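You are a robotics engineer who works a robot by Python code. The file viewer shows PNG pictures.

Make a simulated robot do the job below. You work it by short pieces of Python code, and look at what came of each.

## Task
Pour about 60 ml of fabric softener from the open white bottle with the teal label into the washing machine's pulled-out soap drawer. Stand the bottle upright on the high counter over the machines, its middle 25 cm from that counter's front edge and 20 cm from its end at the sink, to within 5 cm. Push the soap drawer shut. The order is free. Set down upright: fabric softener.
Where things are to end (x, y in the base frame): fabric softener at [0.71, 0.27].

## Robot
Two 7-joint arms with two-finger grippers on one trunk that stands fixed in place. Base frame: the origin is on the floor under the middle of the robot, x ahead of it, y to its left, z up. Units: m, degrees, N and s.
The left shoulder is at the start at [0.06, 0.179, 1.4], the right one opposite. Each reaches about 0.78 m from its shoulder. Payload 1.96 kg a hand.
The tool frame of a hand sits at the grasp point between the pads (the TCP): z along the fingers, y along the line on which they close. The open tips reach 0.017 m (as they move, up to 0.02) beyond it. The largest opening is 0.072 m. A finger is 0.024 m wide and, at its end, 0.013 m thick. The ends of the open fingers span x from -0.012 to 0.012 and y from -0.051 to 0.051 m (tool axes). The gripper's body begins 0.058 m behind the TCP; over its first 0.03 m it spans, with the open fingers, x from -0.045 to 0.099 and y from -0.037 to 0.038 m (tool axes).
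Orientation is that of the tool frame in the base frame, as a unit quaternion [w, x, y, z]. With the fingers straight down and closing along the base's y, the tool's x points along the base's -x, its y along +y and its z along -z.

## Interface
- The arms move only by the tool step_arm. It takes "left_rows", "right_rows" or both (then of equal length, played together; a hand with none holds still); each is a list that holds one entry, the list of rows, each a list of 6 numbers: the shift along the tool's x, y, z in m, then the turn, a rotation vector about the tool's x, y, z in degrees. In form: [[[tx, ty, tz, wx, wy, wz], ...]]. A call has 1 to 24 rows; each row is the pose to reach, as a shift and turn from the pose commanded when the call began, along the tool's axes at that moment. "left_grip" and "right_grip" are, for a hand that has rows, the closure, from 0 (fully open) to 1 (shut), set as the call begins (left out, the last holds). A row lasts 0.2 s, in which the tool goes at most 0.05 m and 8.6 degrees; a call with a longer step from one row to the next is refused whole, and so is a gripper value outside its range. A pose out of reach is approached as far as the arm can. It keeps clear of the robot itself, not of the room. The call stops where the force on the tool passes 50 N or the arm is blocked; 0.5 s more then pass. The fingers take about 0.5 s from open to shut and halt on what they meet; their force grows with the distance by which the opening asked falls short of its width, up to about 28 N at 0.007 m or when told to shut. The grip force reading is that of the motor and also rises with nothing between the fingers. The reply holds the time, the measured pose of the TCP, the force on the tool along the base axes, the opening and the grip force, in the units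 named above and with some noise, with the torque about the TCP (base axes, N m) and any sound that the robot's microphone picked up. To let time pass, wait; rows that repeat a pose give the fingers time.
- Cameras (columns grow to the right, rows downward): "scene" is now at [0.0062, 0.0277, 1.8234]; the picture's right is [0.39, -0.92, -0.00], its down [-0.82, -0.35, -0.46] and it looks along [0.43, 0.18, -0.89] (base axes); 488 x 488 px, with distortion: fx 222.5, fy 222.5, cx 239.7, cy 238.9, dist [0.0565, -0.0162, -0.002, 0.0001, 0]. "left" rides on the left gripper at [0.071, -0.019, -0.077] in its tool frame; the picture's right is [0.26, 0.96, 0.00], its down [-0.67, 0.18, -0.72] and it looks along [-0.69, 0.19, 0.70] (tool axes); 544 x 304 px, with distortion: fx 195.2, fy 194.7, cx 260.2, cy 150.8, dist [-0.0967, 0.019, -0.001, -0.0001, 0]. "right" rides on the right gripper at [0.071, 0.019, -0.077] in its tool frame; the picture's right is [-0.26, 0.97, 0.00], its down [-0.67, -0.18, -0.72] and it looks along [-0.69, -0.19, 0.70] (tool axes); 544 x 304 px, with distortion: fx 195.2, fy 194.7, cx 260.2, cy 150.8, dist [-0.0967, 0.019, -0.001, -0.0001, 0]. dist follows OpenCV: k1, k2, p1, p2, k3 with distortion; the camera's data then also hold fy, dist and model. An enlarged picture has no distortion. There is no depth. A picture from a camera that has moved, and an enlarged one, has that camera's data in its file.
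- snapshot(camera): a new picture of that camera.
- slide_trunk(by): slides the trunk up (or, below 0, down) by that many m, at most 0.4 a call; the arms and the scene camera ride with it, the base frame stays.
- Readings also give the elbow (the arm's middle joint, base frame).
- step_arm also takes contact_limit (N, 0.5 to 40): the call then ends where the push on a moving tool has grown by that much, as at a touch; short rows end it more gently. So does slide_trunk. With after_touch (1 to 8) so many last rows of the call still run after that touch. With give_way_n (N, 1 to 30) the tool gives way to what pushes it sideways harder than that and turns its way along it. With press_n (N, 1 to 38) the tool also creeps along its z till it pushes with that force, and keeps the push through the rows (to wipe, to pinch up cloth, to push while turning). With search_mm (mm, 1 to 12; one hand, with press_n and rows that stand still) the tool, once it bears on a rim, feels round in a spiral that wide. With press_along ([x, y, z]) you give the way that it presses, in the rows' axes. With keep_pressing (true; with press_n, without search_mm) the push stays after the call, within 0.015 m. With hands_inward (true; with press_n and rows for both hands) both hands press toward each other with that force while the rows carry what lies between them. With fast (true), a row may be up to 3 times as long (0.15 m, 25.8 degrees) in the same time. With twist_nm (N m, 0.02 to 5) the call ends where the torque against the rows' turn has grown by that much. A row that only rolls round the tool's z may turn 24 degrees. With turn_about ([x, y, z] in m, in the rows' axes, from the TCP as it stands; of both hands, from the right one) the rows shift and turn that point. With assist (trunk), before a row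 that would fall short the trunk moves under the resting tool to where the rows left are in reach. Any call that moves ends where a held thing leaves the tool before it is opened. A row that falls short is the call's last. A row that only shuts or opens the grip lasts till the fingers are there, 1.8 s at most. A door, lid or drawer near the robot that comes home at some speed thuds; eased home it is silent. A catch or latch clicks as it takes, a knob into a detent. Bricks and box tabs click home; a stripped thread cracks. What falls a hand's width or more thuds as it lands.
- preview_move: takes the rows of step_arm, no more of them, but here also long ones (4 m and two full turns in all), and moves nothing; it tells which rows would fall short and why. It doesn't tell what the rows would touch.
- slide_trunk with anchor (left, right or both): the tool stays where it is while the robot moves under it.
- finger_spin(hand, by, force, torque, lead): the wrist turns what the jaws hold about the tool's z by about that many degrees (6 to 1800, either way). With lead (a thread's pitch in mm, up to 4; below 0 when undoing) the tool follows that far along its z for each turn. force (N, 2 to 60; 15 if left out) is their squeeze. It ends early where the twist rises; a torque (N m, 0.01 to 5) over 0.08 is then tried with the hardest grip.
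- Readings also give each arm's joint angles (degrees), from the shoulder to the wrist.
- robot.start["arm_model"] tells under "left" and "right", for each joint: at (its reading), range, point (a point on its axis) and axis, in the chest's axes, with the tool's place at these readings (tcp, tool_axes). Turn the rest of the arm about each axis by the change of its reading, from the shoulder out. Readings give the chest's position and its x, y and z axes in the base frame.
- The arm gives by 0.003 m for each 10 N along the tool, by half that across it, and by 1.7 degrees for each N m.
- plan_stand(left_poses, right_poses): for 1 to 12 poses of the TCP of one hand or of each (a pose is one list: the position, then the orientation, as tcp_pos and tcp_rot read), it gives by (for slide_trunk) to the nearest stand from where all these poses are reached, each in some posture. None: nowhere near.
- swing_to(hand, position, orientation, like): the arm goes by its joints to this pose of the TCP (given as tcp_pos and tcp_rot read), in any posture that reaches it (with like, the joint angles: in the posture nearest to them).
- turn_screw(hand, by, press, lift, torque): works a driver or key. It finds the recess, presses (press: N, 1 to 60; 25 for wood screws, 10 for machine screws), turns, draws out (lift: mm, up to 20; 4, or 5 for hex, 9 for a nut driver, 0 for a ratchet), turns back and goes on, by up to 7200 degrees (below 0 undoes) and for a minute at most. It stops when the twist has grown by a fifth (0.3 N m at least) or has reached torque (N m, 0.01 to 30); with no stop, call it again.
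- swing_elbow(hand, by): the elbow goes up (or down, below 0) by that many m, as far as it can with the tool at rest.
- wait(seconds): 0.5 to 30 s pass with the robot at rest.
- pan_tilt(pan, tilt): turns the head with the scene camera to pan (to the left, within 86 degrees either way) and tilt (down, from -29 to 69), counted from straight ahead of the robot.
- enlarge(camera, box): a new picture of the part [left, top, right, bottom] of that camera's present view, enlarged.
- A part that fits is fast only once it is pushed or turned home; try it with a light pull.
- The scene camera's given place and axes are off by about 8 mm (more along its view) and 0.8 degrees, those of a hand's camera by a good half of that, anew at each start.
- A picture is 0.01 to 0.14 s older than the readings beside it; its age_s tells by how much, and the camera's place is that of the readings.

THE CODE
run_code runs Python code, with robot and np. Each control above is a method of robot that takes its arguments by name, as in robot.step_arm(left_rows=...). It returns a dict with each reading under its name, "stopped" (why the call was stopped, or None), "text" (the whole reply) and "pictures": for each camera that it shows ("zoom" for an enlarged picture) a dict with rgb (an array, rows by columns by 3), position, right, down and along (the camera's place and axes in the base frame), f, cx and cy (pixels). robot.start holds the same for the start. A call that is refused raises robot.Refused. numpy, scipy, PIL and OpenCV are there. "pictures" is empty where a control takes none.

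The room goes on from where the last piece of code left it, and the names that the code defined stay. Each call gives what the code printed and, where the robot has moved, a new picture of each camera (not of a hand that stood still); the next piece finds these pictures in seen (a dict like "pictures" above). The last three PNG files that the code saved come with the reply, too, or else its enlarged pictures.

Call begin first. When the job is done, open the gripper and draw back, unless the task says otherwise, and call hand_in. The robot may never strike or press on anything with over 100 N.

Request:
begin()

```text
The code runs in /workdir/runs/start0.
t: 0.0
left_tcp_pos: [0.3262, 0.3304, 1.3317]
left_tcp_rot: [0.001, 0.001, 1.0, 0.001]
left_contact_force: [-0.5, 0.5, 0.6]
left_wrist_torque: [-0.04, 0.01, 0.0]
left_finger_gap: 0.0718
left_finger_force: 0.0
left_joint angles: [22.8, -1.6, -7.0, 126.4, -0.2, 55.0, -29.6]
left_elbow: [0.0813, 0.1921, 1.6714]
right_tcp_pos: [0.4643, -0.0343, 1.3593]
right_tcp_rot: [-0.001, 0.0, 1.0, 0.0]
right_contact_force: [0.0, -0.4, 0.9]
right_wrist_torque: [0.02, -0.01, 0.0]
right_finger_gap: 0.072
right_finger_force: 0.0
right_joint angles: [34.9, 51.2, 83.5, 93.5, 128.7, -82.7, -126.3]
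right_elbow: [0.2521, -0.2721, 1.5646]
trunk travel left (down, up): [-0.945, 0.045]
chest position: [0.0009, 0.0014, 1.3991]
chest axes: [[1.0, 0.0004, -0.0015], [-0.0004, 1.0, -0.0004], [0.0015, 0.0004, 1.0]]
head pan, tilt: [23.0, 62.3]
at 0 s; pictures: scene, right, left
```

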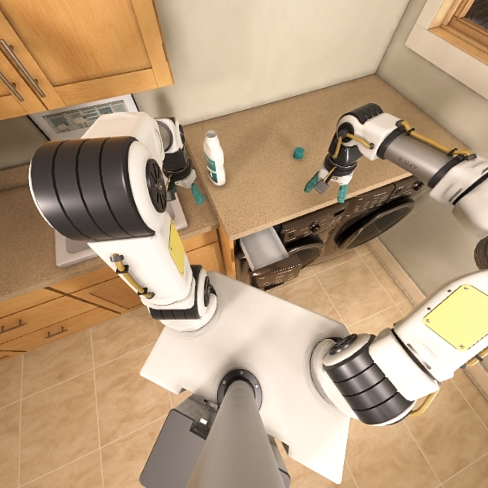

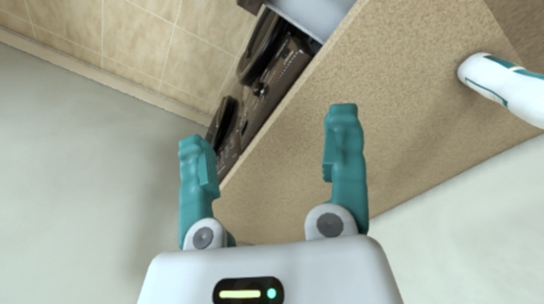

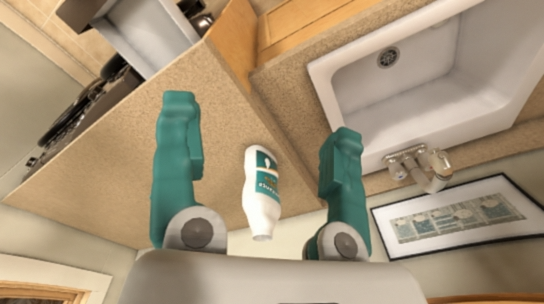

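```python
import json
from PIL import Image
s=robot.start
print(s.keys())
for k,v in s['pictures'].items():
    print(k,{a:(b if a!='rgb' else b.shape) for a,b in v.items()})
print(s['arm_model'])
r1=robot.enlarge(camera='scene',box=[180,110,330,260])
r2=robot.enlarge(camera='scene',box=[220,200,320,300])
r3=robot.enlarge(camera='left',box=[190,130,330,260])
print(r3['text'])
print({a:(b if a!='rgb' else b.shape) for a,b in r3['pictures']['zoom'].items()})
```

```text
dict_keys(['stopped', 'text', 't', 'left_tcp_pos', 'left_tcp_rot', 'left_contact_force', 'left_wrist_torque', 'left_finger_gap', 'left_finger_force', 'left_joint angles', 'left_elbow', 'right_tcp_pos', 'right_tcp_rot', 'right_contact_force', 'right_wrist_torque', 'right_finger_gap', 'right_finger_force', 'right_joint angles', 'right_elbow', 'trunk travel left (down, up)', 'chest position', 'chest axes', 'head pan, tilt', 'pictures', 'arm_model'])
scene {'position': array([0.0062, 0.0277, 1.8234]), 'right': array([ 3.907e-01, -9.205e-01, -2.000e-04]), 'down': array([-0.8157, -0.3461, -0.4636]), 'along': array([ 0.4266,  0.1813, -0.8861]), 'f': 222.5, 'cx': 239.7, 'cy': 238.9, 'fy': 222.5, 'dist': array([ 0.0565, -0.0162, -0.002 ,  0.0001,  0.    ]), 'model': 'radial', 'age_s': 0.039, 'rgb': (488, 488, 3)}
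right {'position': array([ 0.3919, -0.0161,  1.4373]), 'right': array([2.614e-01, 9.652e-01, 9.000e-04]), 'down': array([ 0.6754, -0.1837,  0.7142]), 'along': array([ 0.6896, -0.1861, -0.7   ]), 'f': 195.2, 'cx': 260.2, 'cy': 150.8, 'fy': 194.7, 'dist': array([-0.0967,  0.019 , -0.001 , -0.0001,  0.    ]), 'model': 'radial', 'age_s': 0.026, 'rgb': (304, 544, 3)}
left {'position': array([0.2548, 0.3111, 1.4088]), 'right': array([-0.2627,  0.9649,  0.001 ]), 'down': array([0.6732, 0.1825, 0.7165]), 'along': array([ 0.6912,  0.1888, -0.6976]), 'f': 195.2, 'cx': 260.2, 'cy': 150.8, 'fy': 194.7, 'dist': array([-0.0967,  0.019 , -0.001 , -0.0001,  0.    ]), 'model': 'radial', 'age_s': 0.035, 'rgb': (304, 544, 3)}
{'left': {'at': [22.75, -1.63, -7.02, 126.39, -0.23, 55.0, -29.62], 'range': [[-129.0, 129.0], [-18.0, 155.0], [-147.0, 147.0], [2.0, 147.0], [-164.0, 164.0], [-115.0, 55.0], [-172.0, 172.0]], 'point': [[0.058, 0.178, -0.0994], [0.0578, 0.178, 0.0006], [0.0556, 0.177, 0.0815], [0.0803, 0.192, 0.2714], [0.1689, 0.2426, 0.2428], [0.3211, 0.3291, 0.1217], [0.3215, 0.3293, 0.0517]], 'axis': [[-0.0015, -0.0004, 1.0], [-0.3867, 0.9222, -0.0002], [0.0279, 0.0114, -0.9995], [-0.4965, 0.868, -0.0039], [-0.7149, -0.4064, 0.569], [-0.4945, 0.8692, -0.0006], [-0.0051, -0.0022, 1.0]], 'slides': [False, False, False, False, False, False, False], 'tcp': [0.3221, 0.3295, -0.0663], 'tool_axes': [[-1.0, -0.0003, -0.0051], [-0.0003, 1.0, 0.0022], [0.0051, 0.0022, -1.0]]}, 'right': {'at': [34.93, 51.16, 83.53, 93.5, 128.7, -82.75, -126.27], 'range': [[-129.0, 129.0], [-18.0, 155.0], [-147.0, 147.0], [2.0, 147.0], [-164.0, 164.0], [-115.0, 55.0], [-172.0, 172.0]], 'point': [[0.058, -0.1791, -0.0996], [0.0578, -0.1791, 0.0004], [0.1095, -0.2153, 0.0513], [0.2516, -0.2728, 0.1669], [0.3337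, -0.2064, 0.1759], [0.4587, -0.0361, 0.1494], [0.4588, -0.0361, 0.0794]], 'axis': [[0.0015, 0.0004, -1.0], [0.5726, 0.8199, 0.0012], [0.6376, -0.4462, 0.628], [-0.4476, 0.4489, 0.7734], [0.587, 0.8, -0.1246], [0.8064, -0.5914, 0.0015], [0.0022, 0.0004, -1.0]], 'slides': [False, False, False, False, False, False, False], 'tcp': [0.4591, -0.0361, -0.0386], 'tool_axes': [[-1.0, -0.0002, -0.0022], [-0.0002, 1.0, 0.0004], [0.0022, 0.0004, -1.0]]}}
2.26 times; it has an f, cx and cy of its own
{'position': array([0.2548, 0.3111, 1.4088]), 'right': array([-0.2627,  0.9649,  0.001 ]), 'down': array([0.6732, 0.1825, 0.7165]), 'along': array([ 0.6912,  0.1888, -0.6976]), 'f': 441.9, 'cx': 272.3, 'cy': 47.7, 'age_s': 0.035, 'rgb': (307, 544, 3)}
at 0 s; pictures: 002_zoom.png, 003_zoom.png, 004_zoom.png
```

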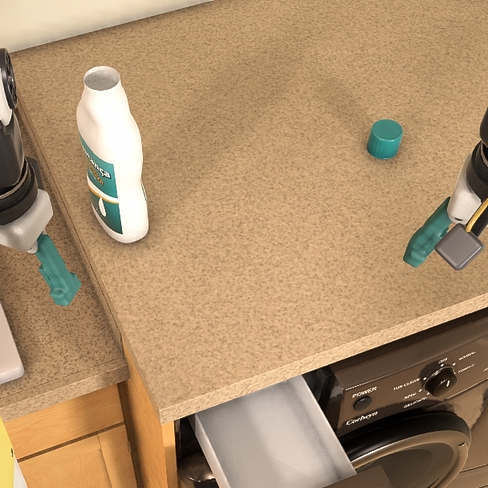

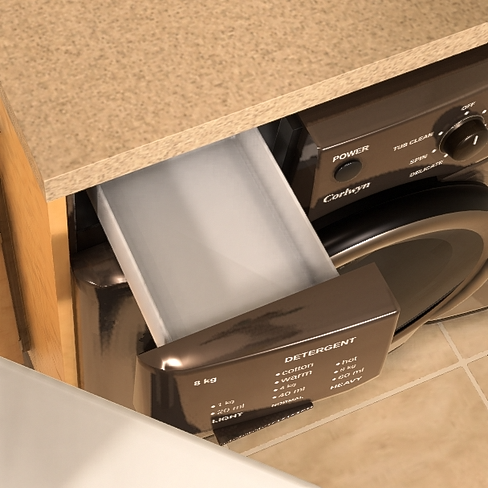

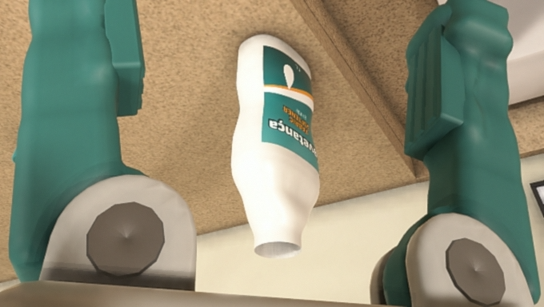

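```python
import cv2
from scipy.spatial.transform import Rotation as Rot
np.set_printoptions(precision=4,suppress=True)
def ray(p,u,v):
    if 'dist' in p and p['dist'] is not None:
        K=np.array([[p['f'],0,p['cx']],[0,p.get('fy',p['f']),p['cy']],[0,0,1]])
        x,y=cv2.undistortPointsIter(np.array([[[u,v]]],float),K,np.array(p['dist'],float),None,None,(3,100,1e-9))[0,0]
    else:
        x=(u-p['cx'])/p['f'];y=(v-p['cy'])/p['f']
    d=x*np.array(p['right'])+y*np.array(p['down'])+np.array(p['along'])
    return np.array(p['position']),d/np.linalg.norm(d)
def proj(p,X):
    X=np.atleast_2d(X)-p['position']
    c=np.stack([X@p['right'],X@p['down'],X@p['along']],1)
    K=np.array([[p['f'],0,p['cx']],[0,p.get('fy',p['f']),p['cy']],[0,0,1]])
    dist=np.array(p['dist'],float) if 'dist' in p else np.zeros(5)
    return cv2.projectPoints(c,np.zeros(3),np.zeros(3),K,dist)[0][:,0]
def tri(*rays):
    A=np.zeros((3,3));b=np.zeros(3)
    for o,d in rays:
        M=np.eye(3)-np.outer(d,d);A+=M;b+=M@o
    X=np.linalg.solve(A,b)
    return X,[round(float(np.linalg.norm(np.cross(X-o,d))),4) for o,d in rays]
def onz(r,z):
    o,d=r;return o+d*(z-o[2])/d[2]
def onx(r,x):
    o,d=r;return o+d*(x-o[0])/d[0]
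def ony(r,y):
    o,d=r;return o+d*(y-o[1])/d[1]
zs1=r1['pictures']['zoom'];zs2=r2['pictures']['zoom'];zl=r3['pictures']['zoom']
print('mouth',tri(ray(zs1,101.5,78),ray(zl,277,250)))
SP=robot.start['pictures']
print('corner',tri(ray(zs1,161,413),ray(SP['left'],204,38)))
r4=robot.enlarge(camera='left',box=[50,0,270,125]);zl2=r4['pictures']['zoom']
r5=robot.enlarge(camera='right',box=[220,0,400,100]);zr=r5['pictures']['zoom']
r6=robot.enlarge(camera='right',box=[420,40,544,140]);zr2=r6['pictures']['zoom']
```

```text
mouth (array([0.638 , 0.416 , 1.2644]), [0.0044, 0.0044])
corner (array([0.3856, 0.236 , 1.0071]), [0.0012, 0.0012])
at 0 s; pictures: 005_zoom.png, 006_zoom.png, 007_zoom.png
```

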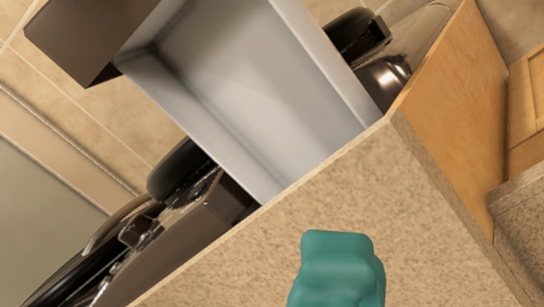

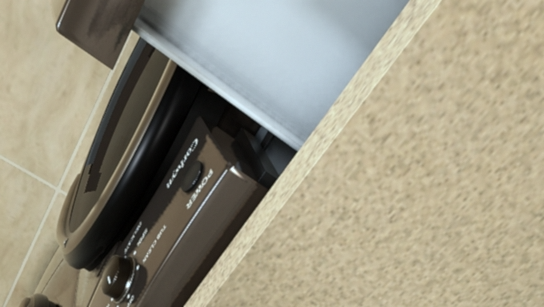

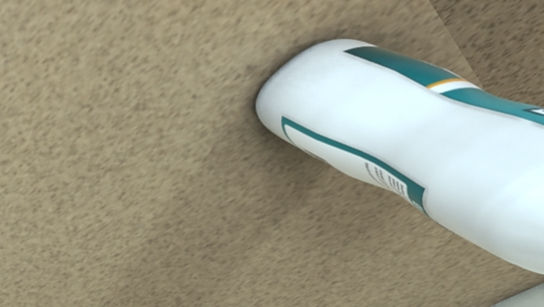

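```python
print('corner top',tri(ray(zs2,45,181),ray(zl2,390,121)))
print('corner bot',tri(ray(zs2,48,200),ray(zl2,386,113)))
for z in [1.0,1.02,1.04]:
    print(z,'edge',onz(ray(zs2,45,181),z),onz(ray(zs2,487,23),z),onz(ray(zs2,0,85),z),onz(ray(zl2,390,121),z),onz(ray(zl2,135,306),z),onz(ray(zr,440,2),z),onz(ray(zr,205,306),z))
print('drawer right front rim',tri(ray(zs2,338,275),ray(zl2,112,62),ray(zr,133,30)))
print('power',tri(ray(zs2,347,170),ray(zr,192,178)))
print('bottle base',tri(ray(zs1,122,225),ray(zl,272,55)))
def up(p,name,s=2):
    im=Image.fromarray(p['rgb']);im.resize((im.width*s,im.height*s),Image.LANCZOS).save(name)
up(zs2,'a.png');up(zl2,'b.png')
```

```text
corner top (array([0.3889, 0.2377, 1.0099]), [0.0006, 0.0006])
corner bot (array([0.3856, 0.2318, 0.9917]), [0.0044, 0.0044])
1.0 edge [0.3929 0.2404 1.    ] [ 0.7045 -0.0688  1.    ] [0.4663 0.3178 1.    ] [0.3928 0.2357 1.    ] [ 0.6872 -0.0593  1.    ] [0.4839 0.1708 1.    ] [ 0.663  -0.0087  1.    ]
1.02 edge [0.3835 0.2352 1.02  ] [ 0.6876 -0.0665  1.02  ] [0.4551 0.3107 1.02  ] [0.3861 0.2394 1.02  ] [ 0.666  -0.0412  1.02  ] [0.4797 0.1623 1.02  ] [ 0.6506 -0.009   1.02  ]
1.04 edge [0.3741 0.23   1.04  ] [ 0.6706 -0.0641  1.04  ] [0.4439 0.3037 1.04  ] [0.3793 0.2431 1.04  ] [ 0.6449 -0.023   1.04  ] [0.4755 0.1537 1.04  ] [ 0.6382 -0.0094  1.04  ]
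drawer right front rim (array([ 0.4412, -0.0248,  0.9375]), [0.0057, 0.0108, 0.0125])
power (array([0.6065, 0.0026, 0.832 ]), [0.0019, 0.0019])
bottle base (array([0.6414, 0.4135, 1.0245]), [0.0062, 0.0062])
at 0 s; pictures: a.png, b.png
```

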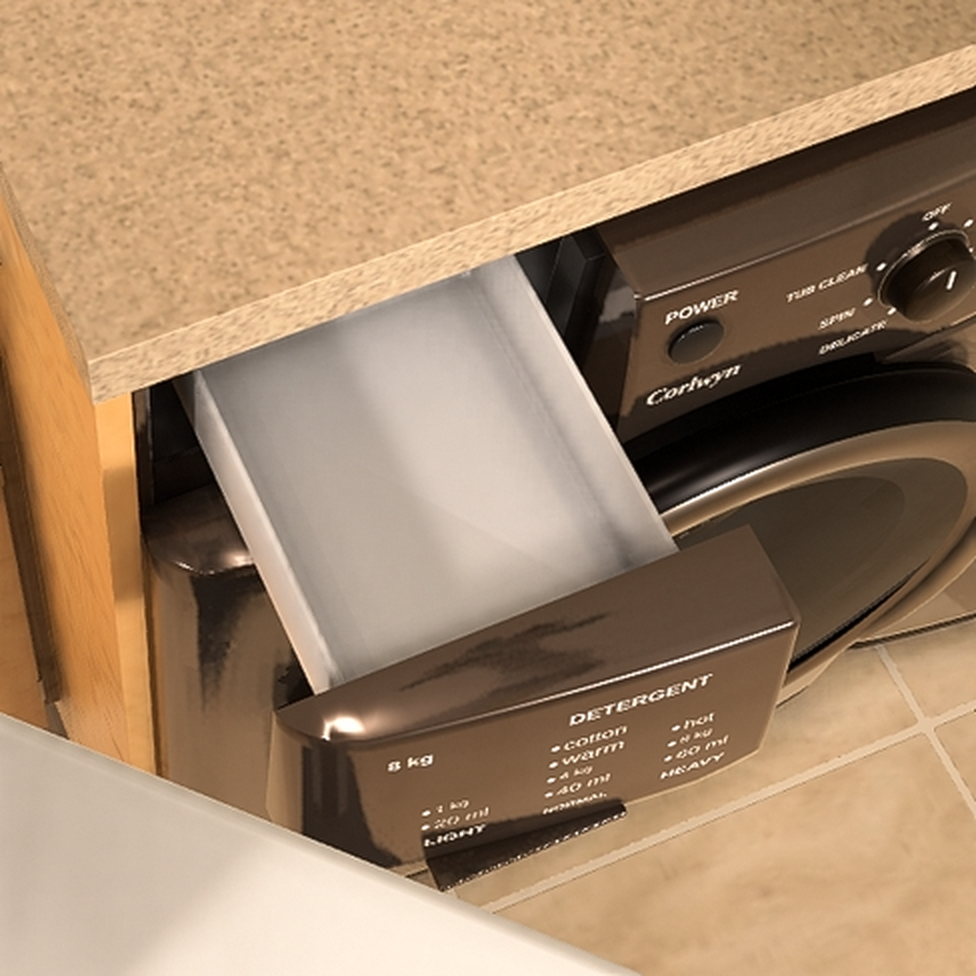

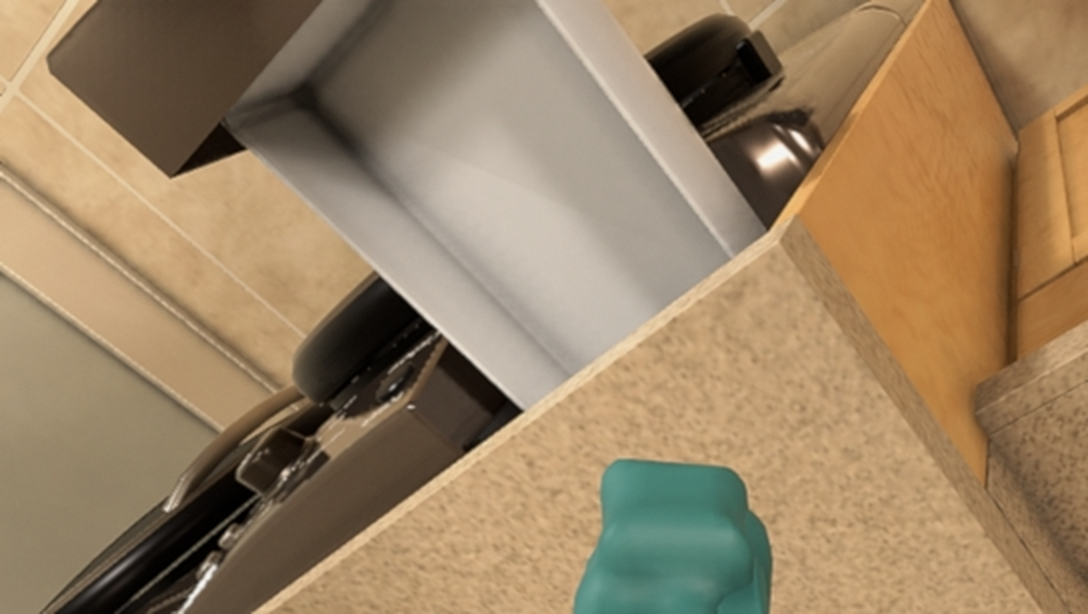

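```python
C=np.array([0.386,0.238,0]);U=np.array([1,-1,0])/2**.5;N=np.array([1,1,0])/2**.5
def cf(X): X=np.array(X);return np.array([(X-C)@U,(X-C)@N,X[2]])
def fc(u,n,z): return C+u*U+n*N+np.array([0,0,z])
for nm,a,b in [('panel right front',(796,622),(50,62)),('panel right rear',(747,524),(170,177)),('ctrl corner',(638,297),(411,406))]:
    X,e=tri(ray(zs2,a[0]/2,a[1]/2),ray(zl2,b[0]/2,b[1]/2));print(nm,X,cf(X),e)
for z in [0.86,0.88,0.9]:
    print(z,'right rim',cf(onz(ray(zs2,678/2,549/2),z)),cf(onz(ray(zs2,514/2,256/2),z)),cf(onz(ray(zl2,243/2,148/2),z)),cf(onz(ray(zl2,522/2,408/2),z)))
    print(z,'left rim',cf(onz(ray(zs2,330/2,686/2),z)),cf(onz(ray(zs2,200/2,372/2),z)),cf(onz(ray(zl2,537/2,0/2),z)),cf(onz(ray(zl2,730/2,255/2),z)))
for i in range(3):
    r=robot.wait(seconds=5);print(r['left_contact_force'],r['left_wrist_torque'],r['right_contact_force'])
print(r['text'])
```

```text
panel right front [ 0.4162 -0.0755  0.9602] [ 0.243  -0.2004  0.9602] [0.0015, 0.0015]
panel right rear [ 0.4504 -0.0434  0.9626] [ 0.2445 -0.1534  0.9626] [0.0013, 0.0013]
ctrl corner [0.5424 0.0343 0.9596] [ 0.2546 -0.0334  0.9596] [0.0018, 0.0018]
0.86 right rim [ 0.2496 -0.1222  0.86  ] [0.2483 0.0547 0.86  ] [ 0.2849 -0.1653  0.86  ] [0.2808 0.0082 0.86  ]
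0.86 left rim [ 0.0671 -0.1229  0.86  ] [0.0731 0.0527 0.86  ] [ 0.0897 -0.125   0.86  ] [0.0891 0.0088 0.86  ]
0.88 right rim [ 0.242  -0.1283  0.88  ] [0.2406 0.0449 0.88  ] [ 0.2693 -0.1608  0.88  ] [0.2653 0.0064 0.88  ]
0.88 left rim [ 0.0632 -0.129   0.88  ] [0.0691 0.0429 0.88  ] [ 0.0812 -0.122   0.88  ] [0.0806 0.0069 0.88  ]
0.9 right rim [ 0.2343 -0.1344  0.9   ] [0.233  0.0351 0.9   ] [ 0.2536 -0.1563  0.9   ] [0.2498 0.0046 0.9   ]
0.9 left rim [ 0.0594 -0.1352  0.9   ] [0.0651 0.0332 0.9   ] [ 0.0726 -0.1189  0.9   ] [0.0721 0.0051 0.9   ]
[0.4, -0.7, -0.5] [-0.03, -0.02, -0.01] [0.1, -0.3, 0.4]
[-0.7, 0.0, 0.0] [0.0, -0.01, 0.01] [0.3, -0.4, -0.4]
[0.0, 0.0, -0.4] [0.03, 0.05, 0.01] [0.1, 0.0, 0.3]
t: 15.0
left_tcp_pos: [0.3254, 0.3313, 1.3319]
left_tcp_rot: [0.001, 0.001, 1.0, 0.001]
left_contact_force: [0.0, 0.0, -0.4]
left_mean force: [0.06, 0.04, -0.11]
left_wrist_torque: [0.03, 0.05, 0.01]
left_finger_gap: 0.0718
left_finger_force: 0.0
left_joint angles: [22.7, -1.5, -7.0, 126.2, -0.2, 55.1, -29.6]
left_elbow: [0.0813, 0.1921, 1.6714]
right_tcp_pos: [0.4639, -0.0347, 1.3595]
right_tcp_rot: [-0.001, 0.0, 1.0, 0.0]
right_contact_force: [0.1, 0.0, 0.3]
right_mean force: [0.07, -0.1, -0.11]
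right_wrist_torque: [0.03, -0.01, 0.02]
right_finger_gap: 0.072
right_finger_force: 0.0
right_joint angles: [35.0, 51.1, 83.6, 93.6, 128.8, -82.8, -126.3]
right_elbow: [0.2521, -0.2721, 1.5646]
trunk travel left (down, up): [-0.945, 0.045]
chest position: [0.0009, 0.0014, 1.3991]
chest axes: [[1.0, 0.0, -0.0015], [0.0, 1.0, -0.0004], [0.0015, 0.0004, 1.0]]
head pan, tilt: [23.0, 62.3]
at 15 s; pictures: scene
```

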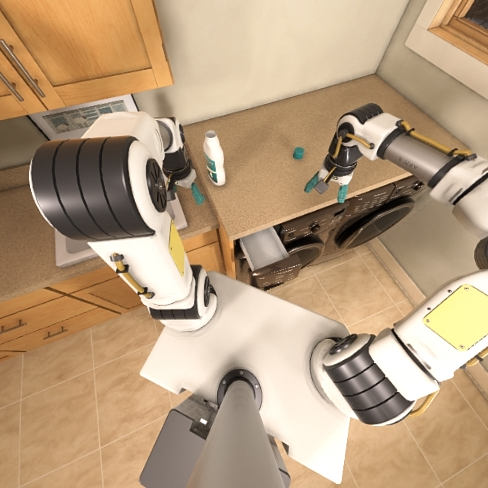

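```python
for sec in [1,1,1,1,1,1,3,3,3,3,3,10,10,10,10]:
    r=robot.wait(seconds=sec);print(sec,r['t'],r['left_mean force'],r['right_mean force'],r['left_wrist_torque'])
```

```text
1 16.0 [0.23, 0.38, 0.0] [-0.02, 0.05, 0.07] [0.01, -0.03, 0.01]
1 17.0 [-0.08, -0.01, -0.04] [0.19, -0.17, 0.03] [-0.02, 0.0, -0.04]
1 18.0 [0.1, -0.08, -0.18] [-0.21, -0.07, -0.06] [0.01, 0.04, 0.02]
1 19.0 [0.0, 0.02, 0.01] [-0.23, 0.24, -0.21] [-0.01, -0.01, 0.02]
1 20.0 [0.03, 0.05, 0.04] [0.1, 0.19, -0.18] [0.01, -0.01, 0.03]
1 21.0 [-0.02, -0.2, -0.09] [0.03, 0.35, 0.34] [0.03, 0.0, 0.03]
3 24.0 [-0.05, 0.11, -0.04] [-0.13, -0.05, -0.14] [-0.02, 0.01, -0.01]
3 27.0 [0.02, 0.0, -0.11] [-0.01, 0.01, -0.05] [-0.04, -0.01, 0.04]
3 30.0 [0.07, 0.17, 0.01] [0.09, -0.05, -0.17] [-0.03, -0.01, 0.0]
3 33.0 [-0.04, -0.04, -0.14] [0.01, 0.01, -0.01] [-0.01, 0.02, 0.0]
3 36.0 [-0.08, 0.11, 0.04] [-0.05, 0.12, -0.03] [-0.02, 0.02, -0.01]
10 46.0 [-0.08, -0.03, -0.07] [-0.09, 0.06, -0.02] [0.0, -0.01, -0.01]
10 56.0 [-0.04, -0.09, 0.0] [-0.04, 0.04, 0.02] [-0.02, -0.01, 0.03]
10 66.0 [0.01, -0.04, -0.05] [0.02, -0.06, 0.02] [-0.02, 0.02, 0.01]
10 76.0 [0.07, -0.07, -0.08] [-0.03, -0.1, -0.05] [0.0, 0.02, -0.02]
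at 76 s; pictures: scene
```

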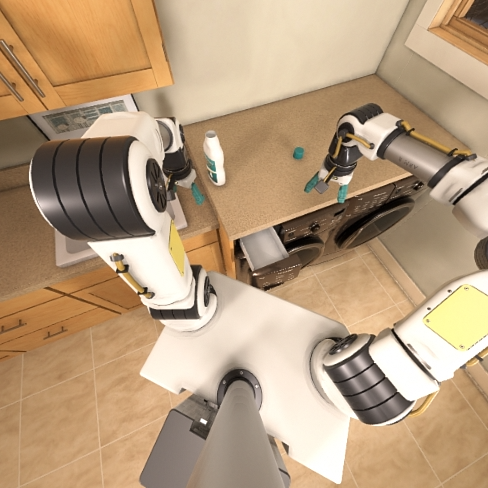

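```python
def q2R(q): return Rot.from_quat([q[1],q[2],q[3],q[0]]).as_matrix()
def R2q(R):
    x,y,z,w=Rot.from_matrix(R).as_quat();return [float(w),float(x),float(y),float(z)]
AM=robot.start['arm_model']
def fk(h,q,chest=np.array([0.0009,0.0014,1.3991])):
    m=AM[h];R=np.eye(3);t=np.zeros(3);pts=[];axs=[]
    for i in range(7):
        p=np.array(m['point'][i]);a=np.array(m['axis'][i]);a=a/np.linalg.norm(a)
        pts.append(R@p+t+chest);axs.append(R@a)
        Ri=Rot.from_rotvec(a*np.radians(q[i]-m['at'][i])).as_matrix()
        t=R@(p-Ri@p)+t;R=R@Ri
    return R@np.array(m['tcp'])+t+chest,R@np.array(m['tool_axes']).T,np.array(pts),np.array(axs)
print(fk('left',r['left_joint angles'])[:3])
r=robot.pan_tilt(pan=35,tilt=35)
p=robot.snapshot(camera='scene')['pictures']['scene'];sc2=p
up(p,'a.png')
r=robot.snapshot(camera='left');up(r['pictures']['left'],'b.png');sl=r['pictures']['left']
```

```text
(array([0.3238, 0.3308, 1.333 ]), array([[-1.    ,  0.0003,  0.0046],
       [ 0.0003,  1.    ,  0.0017],
       [-0.0046,  0.0017, -1.    ]]), array([[0.0589, 0.1794, 1.2997],
       [0.0587, 0.1794, 1.3997],
       [0.0567, 0.1785, 1.4806],
       [0.0818, 0.1936, 1.6704],
       [0.1705, 0.2441, 1.6419],
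       [0.3229, 0.3305, 1.521 ],
       [0.3232, 0.3307, 1.451 ]]))
at 77 s; pictures: scene, a.png, b.png
```

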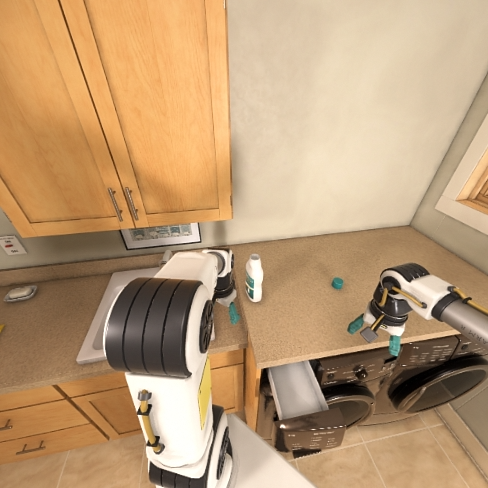

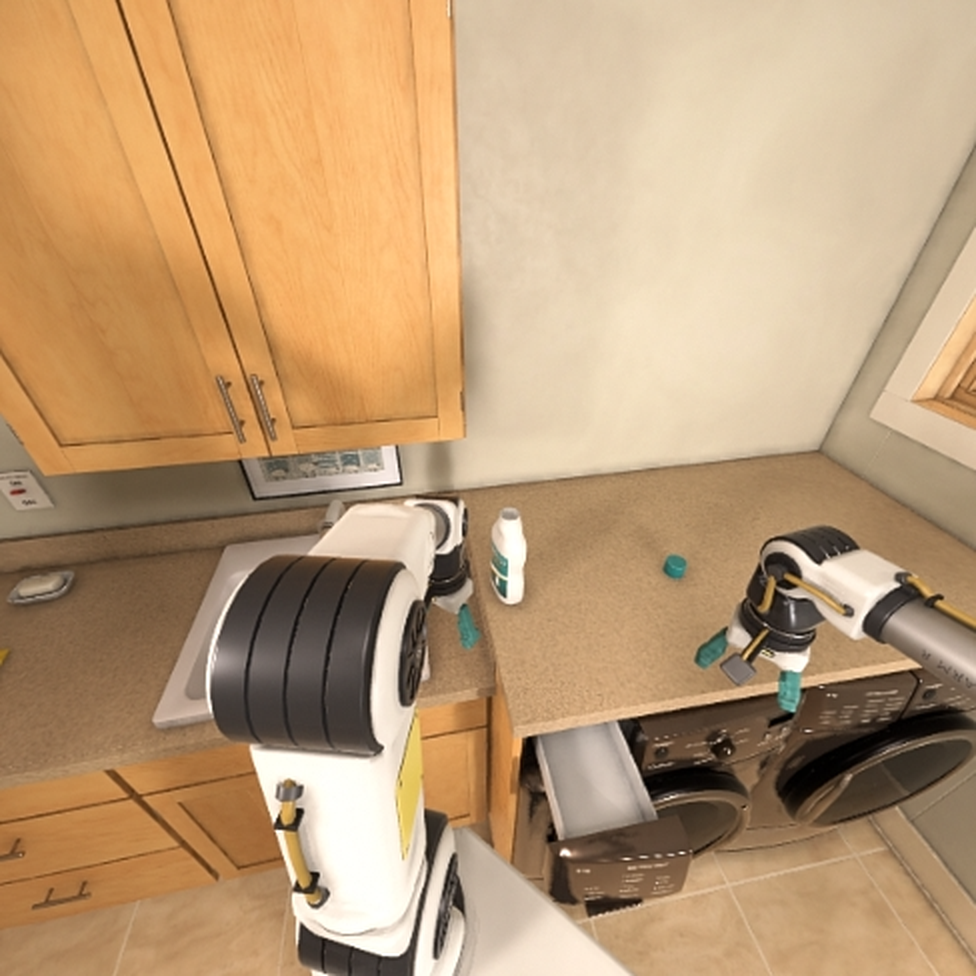

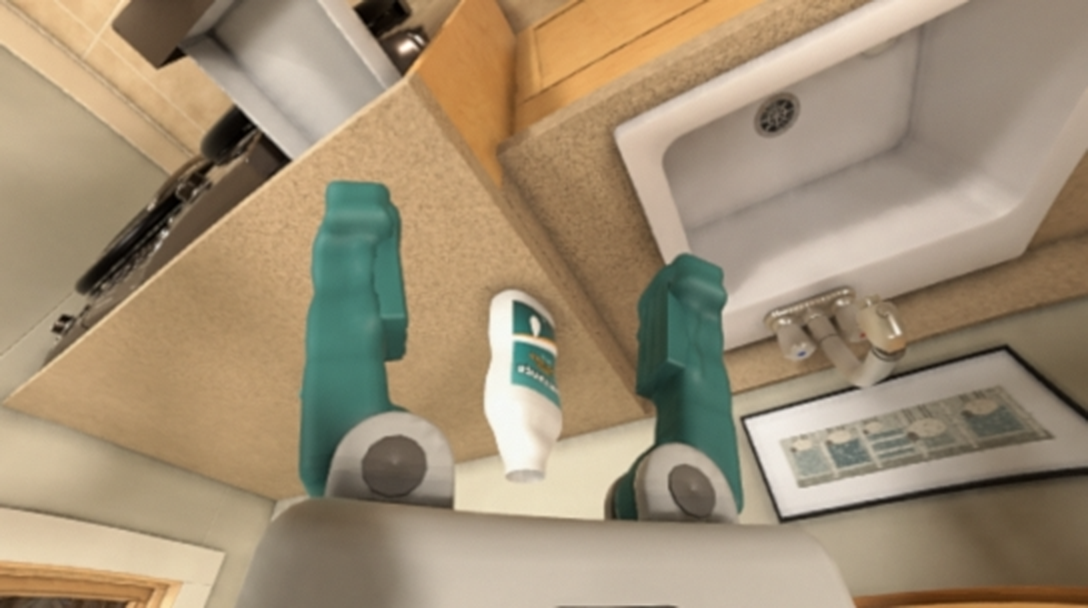

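```python
o,d=ray(sc2,232,219)
for n in [0.25,0.3,0.35,0.4]:
    t=(n-(o-C)@N)/(d@N);print(cf(o+t*d))
print('wall',cf(onz(ray(sc2,300,236),1.015)),cf(onz(ray(sc2,409,226),1.015)))
print('cap',cf(onz(ray(sc2,337,285),1.02)),onz(ray(sc2,337,285),1.02))
from scipy.optimize import least_squares
def ik(h,P,R,q0,chest=np.array([0.0009,0.0014,1.3991]),w=1e-4):
    rg=np.array(AM[h]['range'])
    q0=np.clip(q0,rg[:,0]+1,rg[:,1]-1)
    def f(q):
        p,Rr,_,_=fk(h,q,chest)
        return np.r_[(p-P),0.2*Rot.from_matrix(Rr@R.T).as_rotvec(),w*np.radians(q-q0)]
    s=least_squares(f,q0,bounds=(rg[:,0],rg[:,1]),max_nfev=60)
    return s.x,np.linalg.norm(s.fun[:6])
def tool(az,pitch,roll=0):
    # az: heading of tool z; pitch: down positive; roll 0 = camera on top
    a,p=np.radians([az,pitch])
    z=np.array([np.cos(a)*np.cos(p),np.sin(a)*np.cos(p),-np.sin(p)])
    x=np.array([np.cos(a)*np.sin(p),np.sin(a)*np.sin(p),np.cos(p)])
    R=np.stack([x,np.cross(z,x),z],1)
    return R@Rot.from_euler('z',roll,degrees=True).as_matrix()
rng=np.random.default_rng(0)
def sols(h,P,R,n=12,**k):
    rg=np.array(AM[h]['range']);out=[]
    for i in range(n):
        q,e=ik(h,P,R,rng.uniform(rg[:,0],rg[:,1]),**k)
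        if e<1e-3: out.append(q)
    return out
for roll in [0,180]:
    print('roll',roll)
    for q in sols('left',np.array([0.64,0.415,1.13]),tool(55,10,roll)):
        print(q.round(),fk('left',q)[2][3].round(2))
for nm,bx in [('b',[235,245,275,310])]:
    zb=robot.enlarge(camera='scene',box=[215,240,295,320])['pictures']['zoom']
zbl=robot.enlarge(camera='left',box=[170,140,350,245])['pictures']['zoom']
zbr=robot.enlarge(camera='right',box=[440,40,544,135])['pictures']['zoom']
```

```text
[-0.0425  0.25    1.4936]
[-0.0357  0.3     1.4646]
[-0.029   0.35    1.4355]
[-0.0222  0.4     1.4064]
wall [0.4862 0.7659 1.015 ] [1.2761 0.7483 1.015 ]
cap [0.4924 0.3117 1.02  ] [0.9546 0.1102 1.02  ]
roll 0
[-25. 109. -71.  61. 141. -20. 142.] [0.3 0.1 1.3]
[   8.   83.   -4.   61. -120.   55.  -28.] [0.33 0.22 1.4 ]
[-22. 103. -62.  61. -58.  24. -29.] [0.31 0.11 1.32]
[   8.   83.   -4.   61. -120.   55.  -28.] [0.33 0.22 1.4 ]
[ 29. 146. 147.  61. 120.  55. -98.] [0.22 0.25 1.19]
[ 29. 146. 147.  61. 121.  55. -98.] [0.22 0.25 1.19]
[-27. 123. -91.  61.  18.  18. -75.] [0.28 0.11 1.26]
[ 46. 130. 103.  61. -33. -68.  96.] [0.23 0.31 1.23]
roll 180
[   1.   85.  -15.   61. -111.   50.  155.] [0.33 0.19 1.39]
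[ 29. 146. 147.  61. 121.  55.  82.] [0.22 0.25 1.19]
[ 21.  85.  18.  61.  42. -64. -37.] [0.32 0.27 1.39]
[ 29. 146. 147.  61. 121.  55.  82.] [0.22 0.25 1.19]
[ -6.  87. -28.  61.  79. -43. -22.] [0.33 0.17 1.38]
[-26. 112. -75.  61. -28.  19. 135.] [0.3  0.1  1.29]
[ -2.  86. -21.  61.  73. -47. -24.] [0.33 0.18 1.39]
[ 44. 107.  67.  61.  -2. -74. -64.] [0.26 0.33 1.31]
[ 28.  88.  30.  61.  32. -68. -42.] [0.31 0.29 1.38]
[ 29. 146. 147.  61. 120.  55.  82.] [0.22 0.25 1.19]
at 77 s; pictures: 032_zoom.png, 033_zoom.png, 034_zoom.png
```

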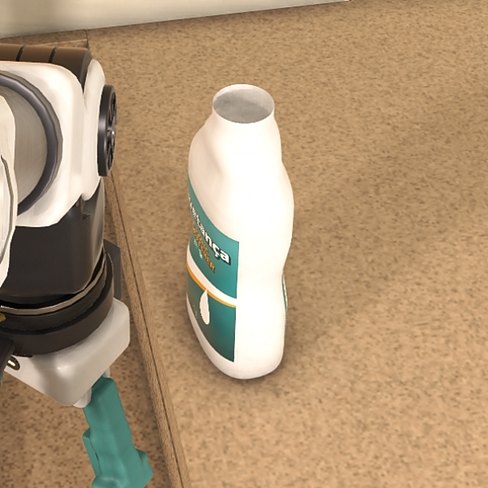

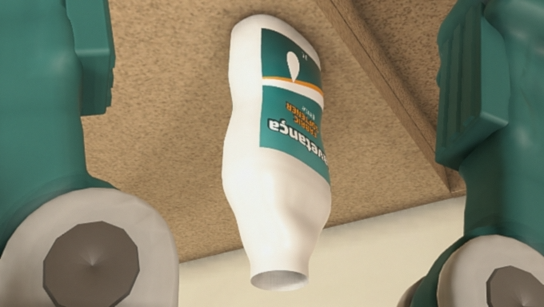

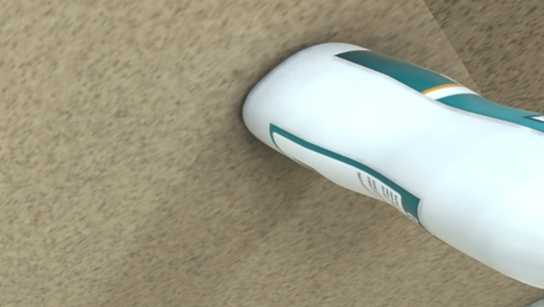

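```python
last=robot.wait(seconds=0.5)
CMD={h:(np.array(last[h+'_tcp_pos']),q2R(last[h+'_tcp_rot'])) for h in ['left','right']}
def sync(h,r=None):
    r=r or last
    CMD[h]=(np.array(r[h+'_tcp_pos']),q2R(r[h+'_tcp_rot']))
def rel(h,poses):
    P0,R0=CMD[h]
    return [[float(v) for v in np.r_[R0.T@(P-P0),np.degrees(Rot.from_matrix(R0.T@R).as_rotvec())]] for P,R in poses]
def interp(h,P,R,step=0.03,ang=6,start=None,ease=True):
    P0,R0=start or CMD[h];P=np.array(P,float)
    rv=Rot.from_matrix(R0.T@R).as_rotvec()
    n=max(1,int(np.ceil(max(np.linalg.norm(P-P0)/step,np.degrees(np.linalg.norm(rv))/ang)*(1.5 if ease else 1))))
    s=np.arange(1,n+1)/n
    if ease: s=s*s*(3-2*s)
    return [(P0+(P-P0)*t,R0@Rot.from_rotvec(rv*t).as_matrix()) for t in s]
def play(h,poses,grip=None,quiet=False,**kw):
    global last
    for i in range(0,len(poses),24):
        ch=poses[i:i+24];a={h+'_rows':[rel(h,ch)]}
        if grip is not None:a[h+'_grip']=grip
        r=robot.step_arm(**a,**kw);last=r
        CMD[h]=(ch[-1][0].copy(),ch[-1][1].copy())
        ep=np.array(r[h+'_tcp_pos'])-ch[-1][0];ea=np.degrees(Rot.from_matrix(q2R(r[h+'_tcp_rot'])@ch[-1][1].T).as_rotvec())
        if r['stopped'] or np.linalg.norm(ep)>0.012 or np.linalg.norm(ea)>4:
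            print('STOP/SHORT',r['stopped'],ep,ea);print(r['text']);sync(h,r);return r
    if not quiet: print(h,'t',r['t'],'pos',r[h+'_tcp_pos'],'err',ep.round(4),ea.round(1),'F',r[h+'_contact_force'],'T',r[h+'_wrist_torque'],'gap',r[h+'_finger_gap'],r[h+'_finger_force'],'q',r[h+'_joint angles'],'elbow',r[h+'_elbow'],'chest',r['chest position'][2])
    return r
def goto(h,P,R=None,step=0.03,ang=6,**kw):
    if R is None:R=CMD[h][1]
    return play(h,interp(h,P,R,step,ang),**kw)
def prev(h,poses):
    if len(poses)>24:
        idx=np.unique(np.linspace(0,len(poses)-1,24).round().astype(int));poses=[poses[i] for i in idx]
    print(robot.preview_move(**{h+'_rows':[rel(h,poses)]})['text'])
Rz=lambda a:Rot.from_euler('z',a,degrees=True).as_matrix()
Rv=Rz(80)@Rot.from_euler('y',-15,degrees=True).as_matrix()@CMD['right'][1]
print(Rv)
prev('right',interp('right',[0.62,0.08,1.25],Rv))
```

```text
[[-0.1678 -0.9848  0.0446]
 [-0.9518  0.1736  0.253 ]
 [-0.2569  0.     -0.9664]]
right hand would fall short: row 12, 13, 14, 15, 16, 17, 18, 19, 20, 21 (row 12: joint 7 at its end (1 is at the shoulder); short by 0.006 m and 2.0 degrees; no clear posture reaches the last pose from here; it does with the tool turned by [9.0, -12.0, -3.0] degrees about the base axes; with assist the robot looks for a place from which the rows are in reach)
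at 78 s; pictures: scene
```

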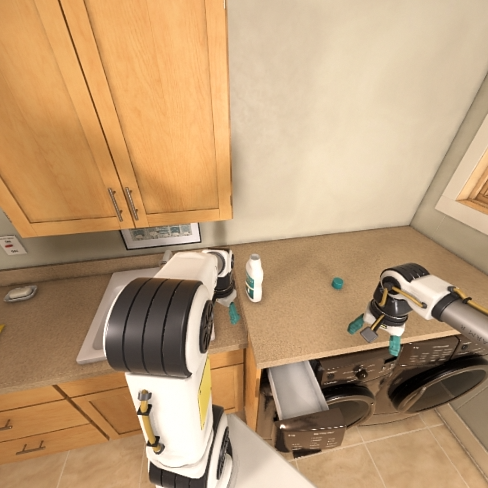

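```python
Rv=Rz(38)@Rot.from_euler('y',-25,degrees=True).as_matrix()@CMD['right'][1]
pp=interp('right',[0.66,0.03,1.27],Rv)
t=robot.preview_move(right_rows=[rel('right',pp)])['text'];print(t)
```

```text
right hand would fall short: row 11, 12 (row 11: joint 7 at its end (1 is at the shoulder); short by 0.012 m and 3.0 degrees; another posture of the arm reaches the last pose; with assist the robot looks for a place from which the rows are in reach)
at 78 s; pictures: scene
```

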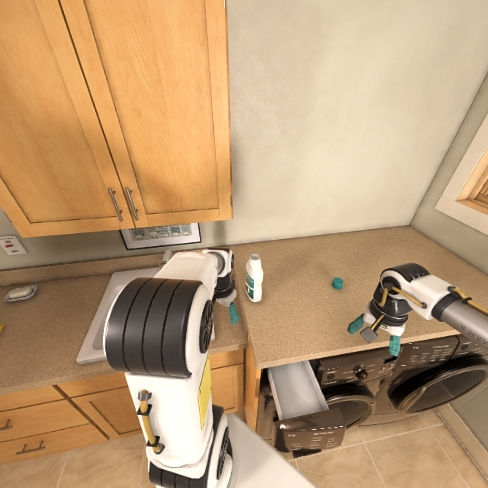

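```python
Rv=Rz(30)@Rot.from_euler('y',-20,degrees=True).as_matrix()@CMD['right'][1]
pp=interp('right',[0.64,0.02,1.30],Rv)
t=robot.preview_move(right_rows=[rel('right',pp)])['text'];print(t)
if 'short' not in t:
    r=play('right',pp)
    p=robot.snapshot(camera='right')['pictures']['right'];print(proj(p,[[0.64,0.415,1.015],[0.64,0.415,1.265]]))
```

```text
every row is in reach
right t 81.0 pos [0.6372, 0.0188, 1.3017] err [-0.0028 -0.0012  0.0017] [-0.1 -0.3 -0. ] F [0.9, 0.2, -0.5] T [-0.02, 0.03, 0.01] gap 0.072 0.0 q [11.5, 71.9, 74.8, 55.7, 108.8, -68.4, -167.6] elbow [0.3217, -0.1958, 1.4738] chest 1.3991
[[442.2695  23.908 ]
 [533.1898 135.5648]]
at 81 s; pictures: scene, right
```

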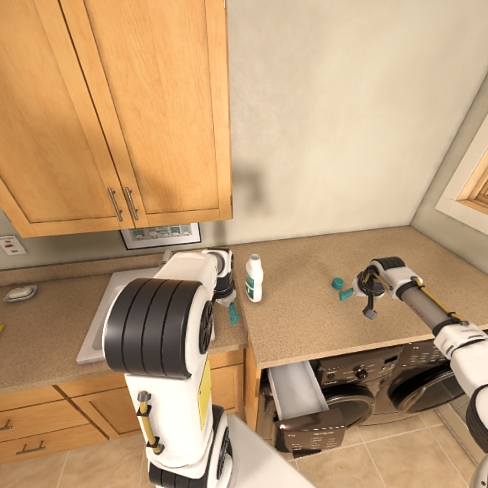

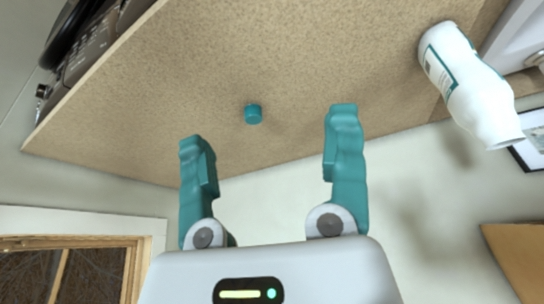

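```python
zbr2=robot.enlarge(camera='right',box=[330,10,544,165])['pictures']['zoom']
sr2=seen['right']
X,e=tri(ray(sr2,480,225),ray(sc2,232,219));print('cab',cf(X),X,e)
up(zbr2,'a.png');up(zbl,'b.png');up(zb,'c.png')
```

```text
cab [0.0299 0.5446 1.3553] [0.7923 0.6019 1.3553] [0.0446, 0.0446]
at 81 s; pictures: a.png, b.png, c.png
```

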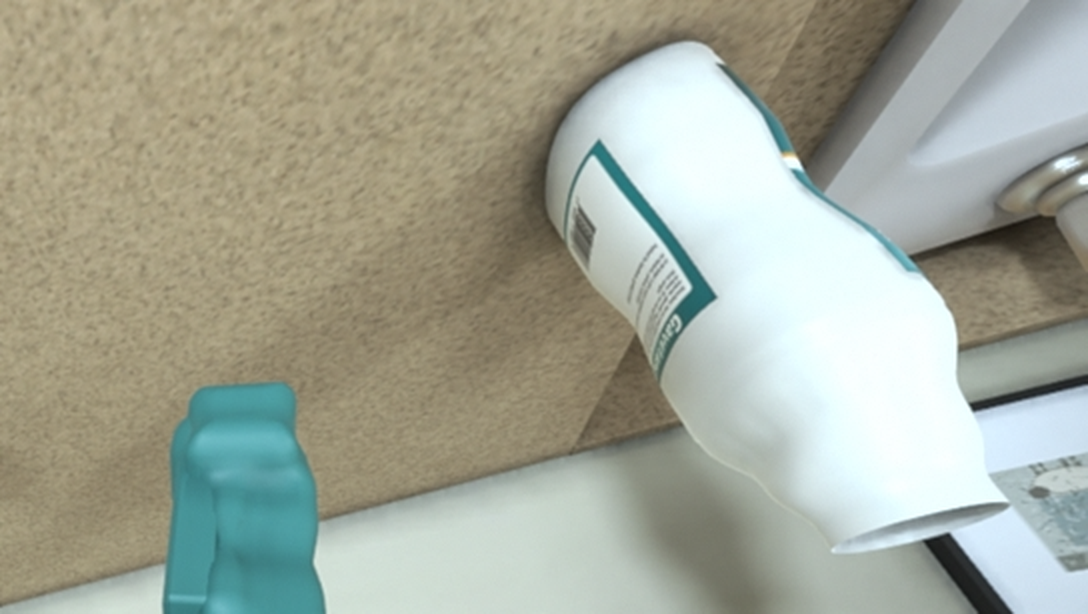

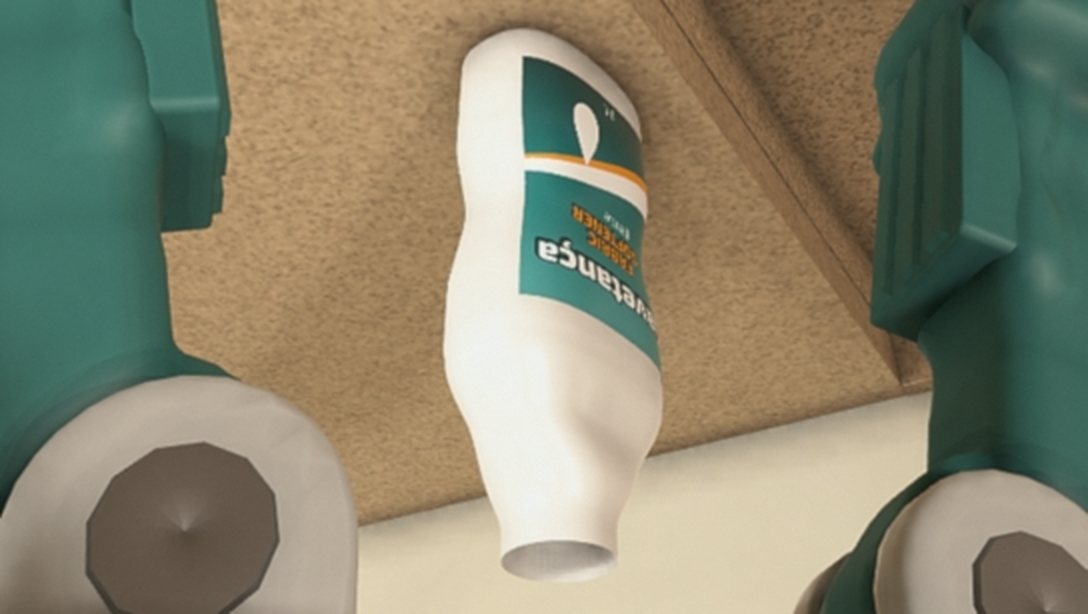

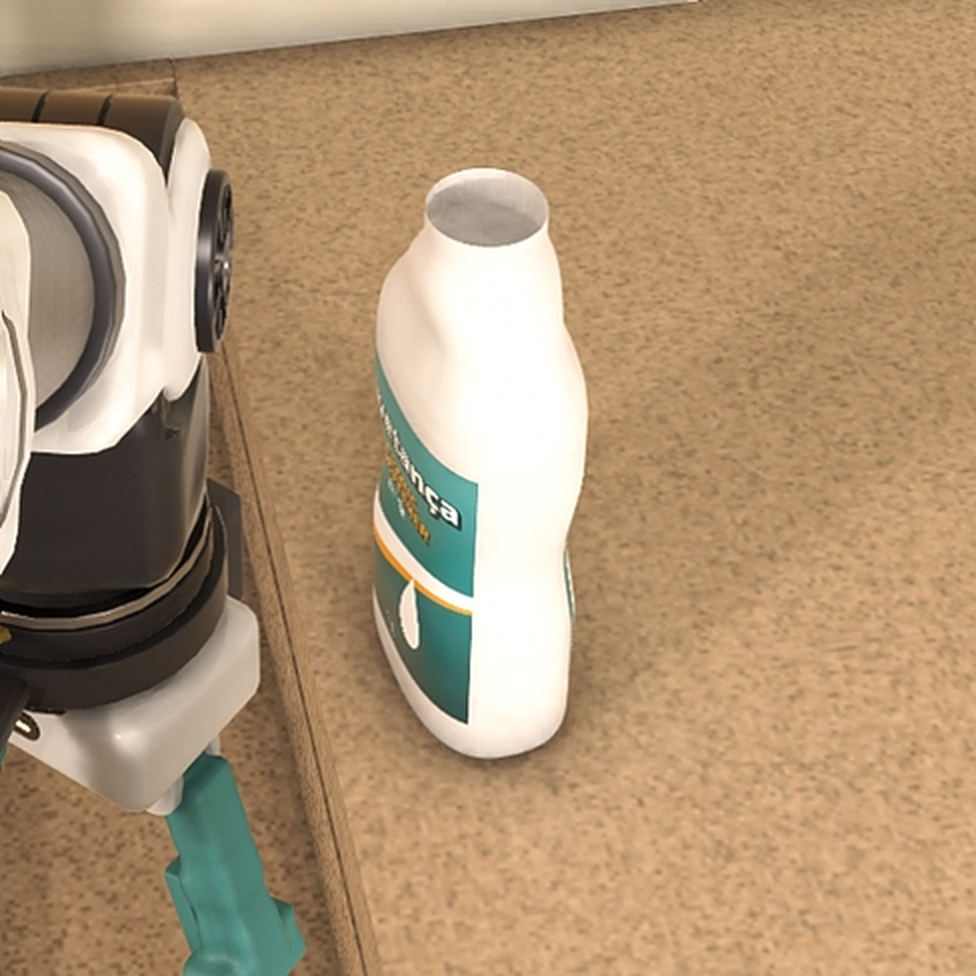

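```python
h2=lambda p,u,v:ray(p,u/2,v/2)
M,e=tri(h2(zb,487,207),h2(zbl,559,561),h2(zbr2,920,527));print('mouth',M,e)
print('mouth L+R',tri(h2(zbl,559,561),h2(zbr2,920,527)))
for p,a,b in [(zb,(425,207),(549,208)),(zbl,(500,563),(617,558)),(zbr2,(832,550),(1008,505))]:
    o,d1=h2(p,*a);_,d2=h2(p,*b);print('dia',np.linalg.norm(d1-d2)*np.linalg.norm(M-o))
print('front top',tri(h2(zb,477,484),h2(zbl,520,293),h2(zbr2,922,272)))
print('front bot',tri(h2(zb,468,723),h2(zbl,523,57),h2(zbr2,716,60)))
print('back top',tri(h2(zbr2,716,297),ray(zbr,421,198)))
print('back bot',tri(h2(zbr2,599,140),ray(zbr,271,123)))
sil={'zb':(zb,[(420,232),(395,265),(379,300),(376,350),(378,420),(378,485),(373,540),(374,610),(385,660),(410,710),(440,742),(490,758),(540,745),(565,715),(569,660),(574,610),(568,548),(580,490),(588,420),(582,370),(565,325),(558,265)]),
'zbl':(zbl,[(520,28),(480,42),(463,68),(457,140),(465,205),(452,265),(444,345),(452,395),(472,440),(487,500),(499,535),(618,530),(635,480),(655,440),(662,400),(655,330),(643,250),(648,200),(642,140),(632,102),(600,66),(560,36)]),
'zbr2':(zbr2,[(690,41),(640,57),(590,88),(560,125),(546,185),(556,230),(590,280),(635,330),(660,380),(690,435),(720,462),(755,480),(815,525),(985,470),(975,420),(958,375),(954,320),(925,275),(870,225),(808,178),(780,125),(720,58)])}
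from scipy.interpolate import PchipInterpolator
zk=np.array([0,0.015,0.05,0.095,0.13,0.165,0.195,0.225,0.25])
def bmodel(x,nz=60,nt=48):
    cx,cy,yaw,z0,ex=x[:5];a=x[5:14];b=x[14:23]
    zz=np.linspace(0,0.25,nz);A=PchipInterpolator(zk,a)(zz);B=PchipInterpolator(zk,b)(zz)
    t=np.linspace(0,2*np.pi,nt,endpoint=False)
    e=np.interp(zz,[0,0.19,0.23],[ex,ex,2])[:,None]
    X=A[:,None]*np.sign(np.cos(t))*np.abs(np.cos(t))**(2/e);Y=B[:,None]*np.sign(np.sin(t))*np.abs(np.sin(t))**(2/e)
    c,s=np.cos(yaw),np.sin(yaw)
    return np.stack([cx+c*X-s*Y,cy+s*X+c*Y,np.broadcast_to(z0+zz[:,None],X.shape)],-1)
def sd(x,o,d):
    cx,cy,yaw,z0,ex=x[:5];a=x[5:14];b=x[14:23]
    t0=(np.array([cx,cy])-o[:2])@d[:2]/(d[:2]@d[:2])
    P=o+np.linspace(t0-0.12,t0+0.12,240)[:,None]*d
    c,s=np.cos(yaw),np.sin(yaw);X=c*(P[:,0]-cx)+s*(P[:,1]-cy);Y=-s*(P[:,0]-cx)+c*(P[:,1]-cy);Z=P[:,2]-z0
    Zc=np.clip(Z,0,.25);A=PchipInterpolator(zk,a)(Zc);B=PchipInterpolator(zk,b)(Zc);e=np.interp(Zc,[0,0.19,0.23],[ex,ex,2])
    rr=(np.abs(X/A)**e+np.abs(Y/B)**e)**(1/e);D=np.hypot(X,Y)*(1-1/rr)
    return np.maximum(D,-Z).min()
rays=[(i,h2(p,*uv)) for i,(p,l) in enumerate(sil.values()) for uv in l]
x0=np.r_[0.64,0.415,np.radians(58),1.015,2.6,[.045,.05,.05,.047,.05,.05,.04,.024,.02],[.027,.031,.031,.028,.031,.031,.028,.022,.02],np.zeros(9)]
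def res(x):
    off=x[23:].reshape(3,3)
    return np.r_[[sd(x,o+off[i],d) for i,(o,d) in rays],0.03*(x[5:23]-x0[5:23]),0.1*x[23:],0.001*(x[4]-2.6),0.1*(x[3]-1.015)]
s=least_squares(res,x0,x_scale=np.r_[.01,.01,.1,.01,.5,np.ones(27)*.01],max_nfev=30,diff_step=None);xb=s.x
print(xb[:5],np.degrees(xb[2]));print(2*xb[5:14]);print(2*xb[14:23]);print(xb[23:],s.fun[:len(rays)].std())
```

```text
mouth [0.6654 0.4261 1.2573] [0.0058, 0.0015, 0.0057]
mouth L+R (array([0.6693, 0.4288, 1.2586]), [0.0024, 0.0024])
dia 0.04332062224868292
dia 0.04407310079793365
dia 0.04235538078587976
front top (array([0.6183, 0.3982, 1.1764]), [0.0055, 0.0021, 0.0073])
front bot (array([0.6209, 0.3989, 1.0447]), [0.004, 0.0028, 0.0067])
back top (array([0.6587, 0.3681, 1.163 ]), [0.0009, 0.0009])
back bot (array([0.6584, 0.367 , 1.0645]), [0.0015, 0.0015])
[0.6671 0.4291 0.9092 1.0179 2.7116] 52.090613332252076
[0.1021 0.1128 0.1124 0.0956 0.1063 0.11   0.0784 0.0461 0.0134]
[ 0.0618  0.0654  0.0655  0.0602  0.0658  0.0649  0.0499  0.0438 -0.0097]
[-0.0026  0.0005  0.0087  0.008   0.0038 -0.0058 -0.0056 -0.0045 -0.0058] 0.000496332261878123
at 81 s; pictures: none, as the robot has not moved
```

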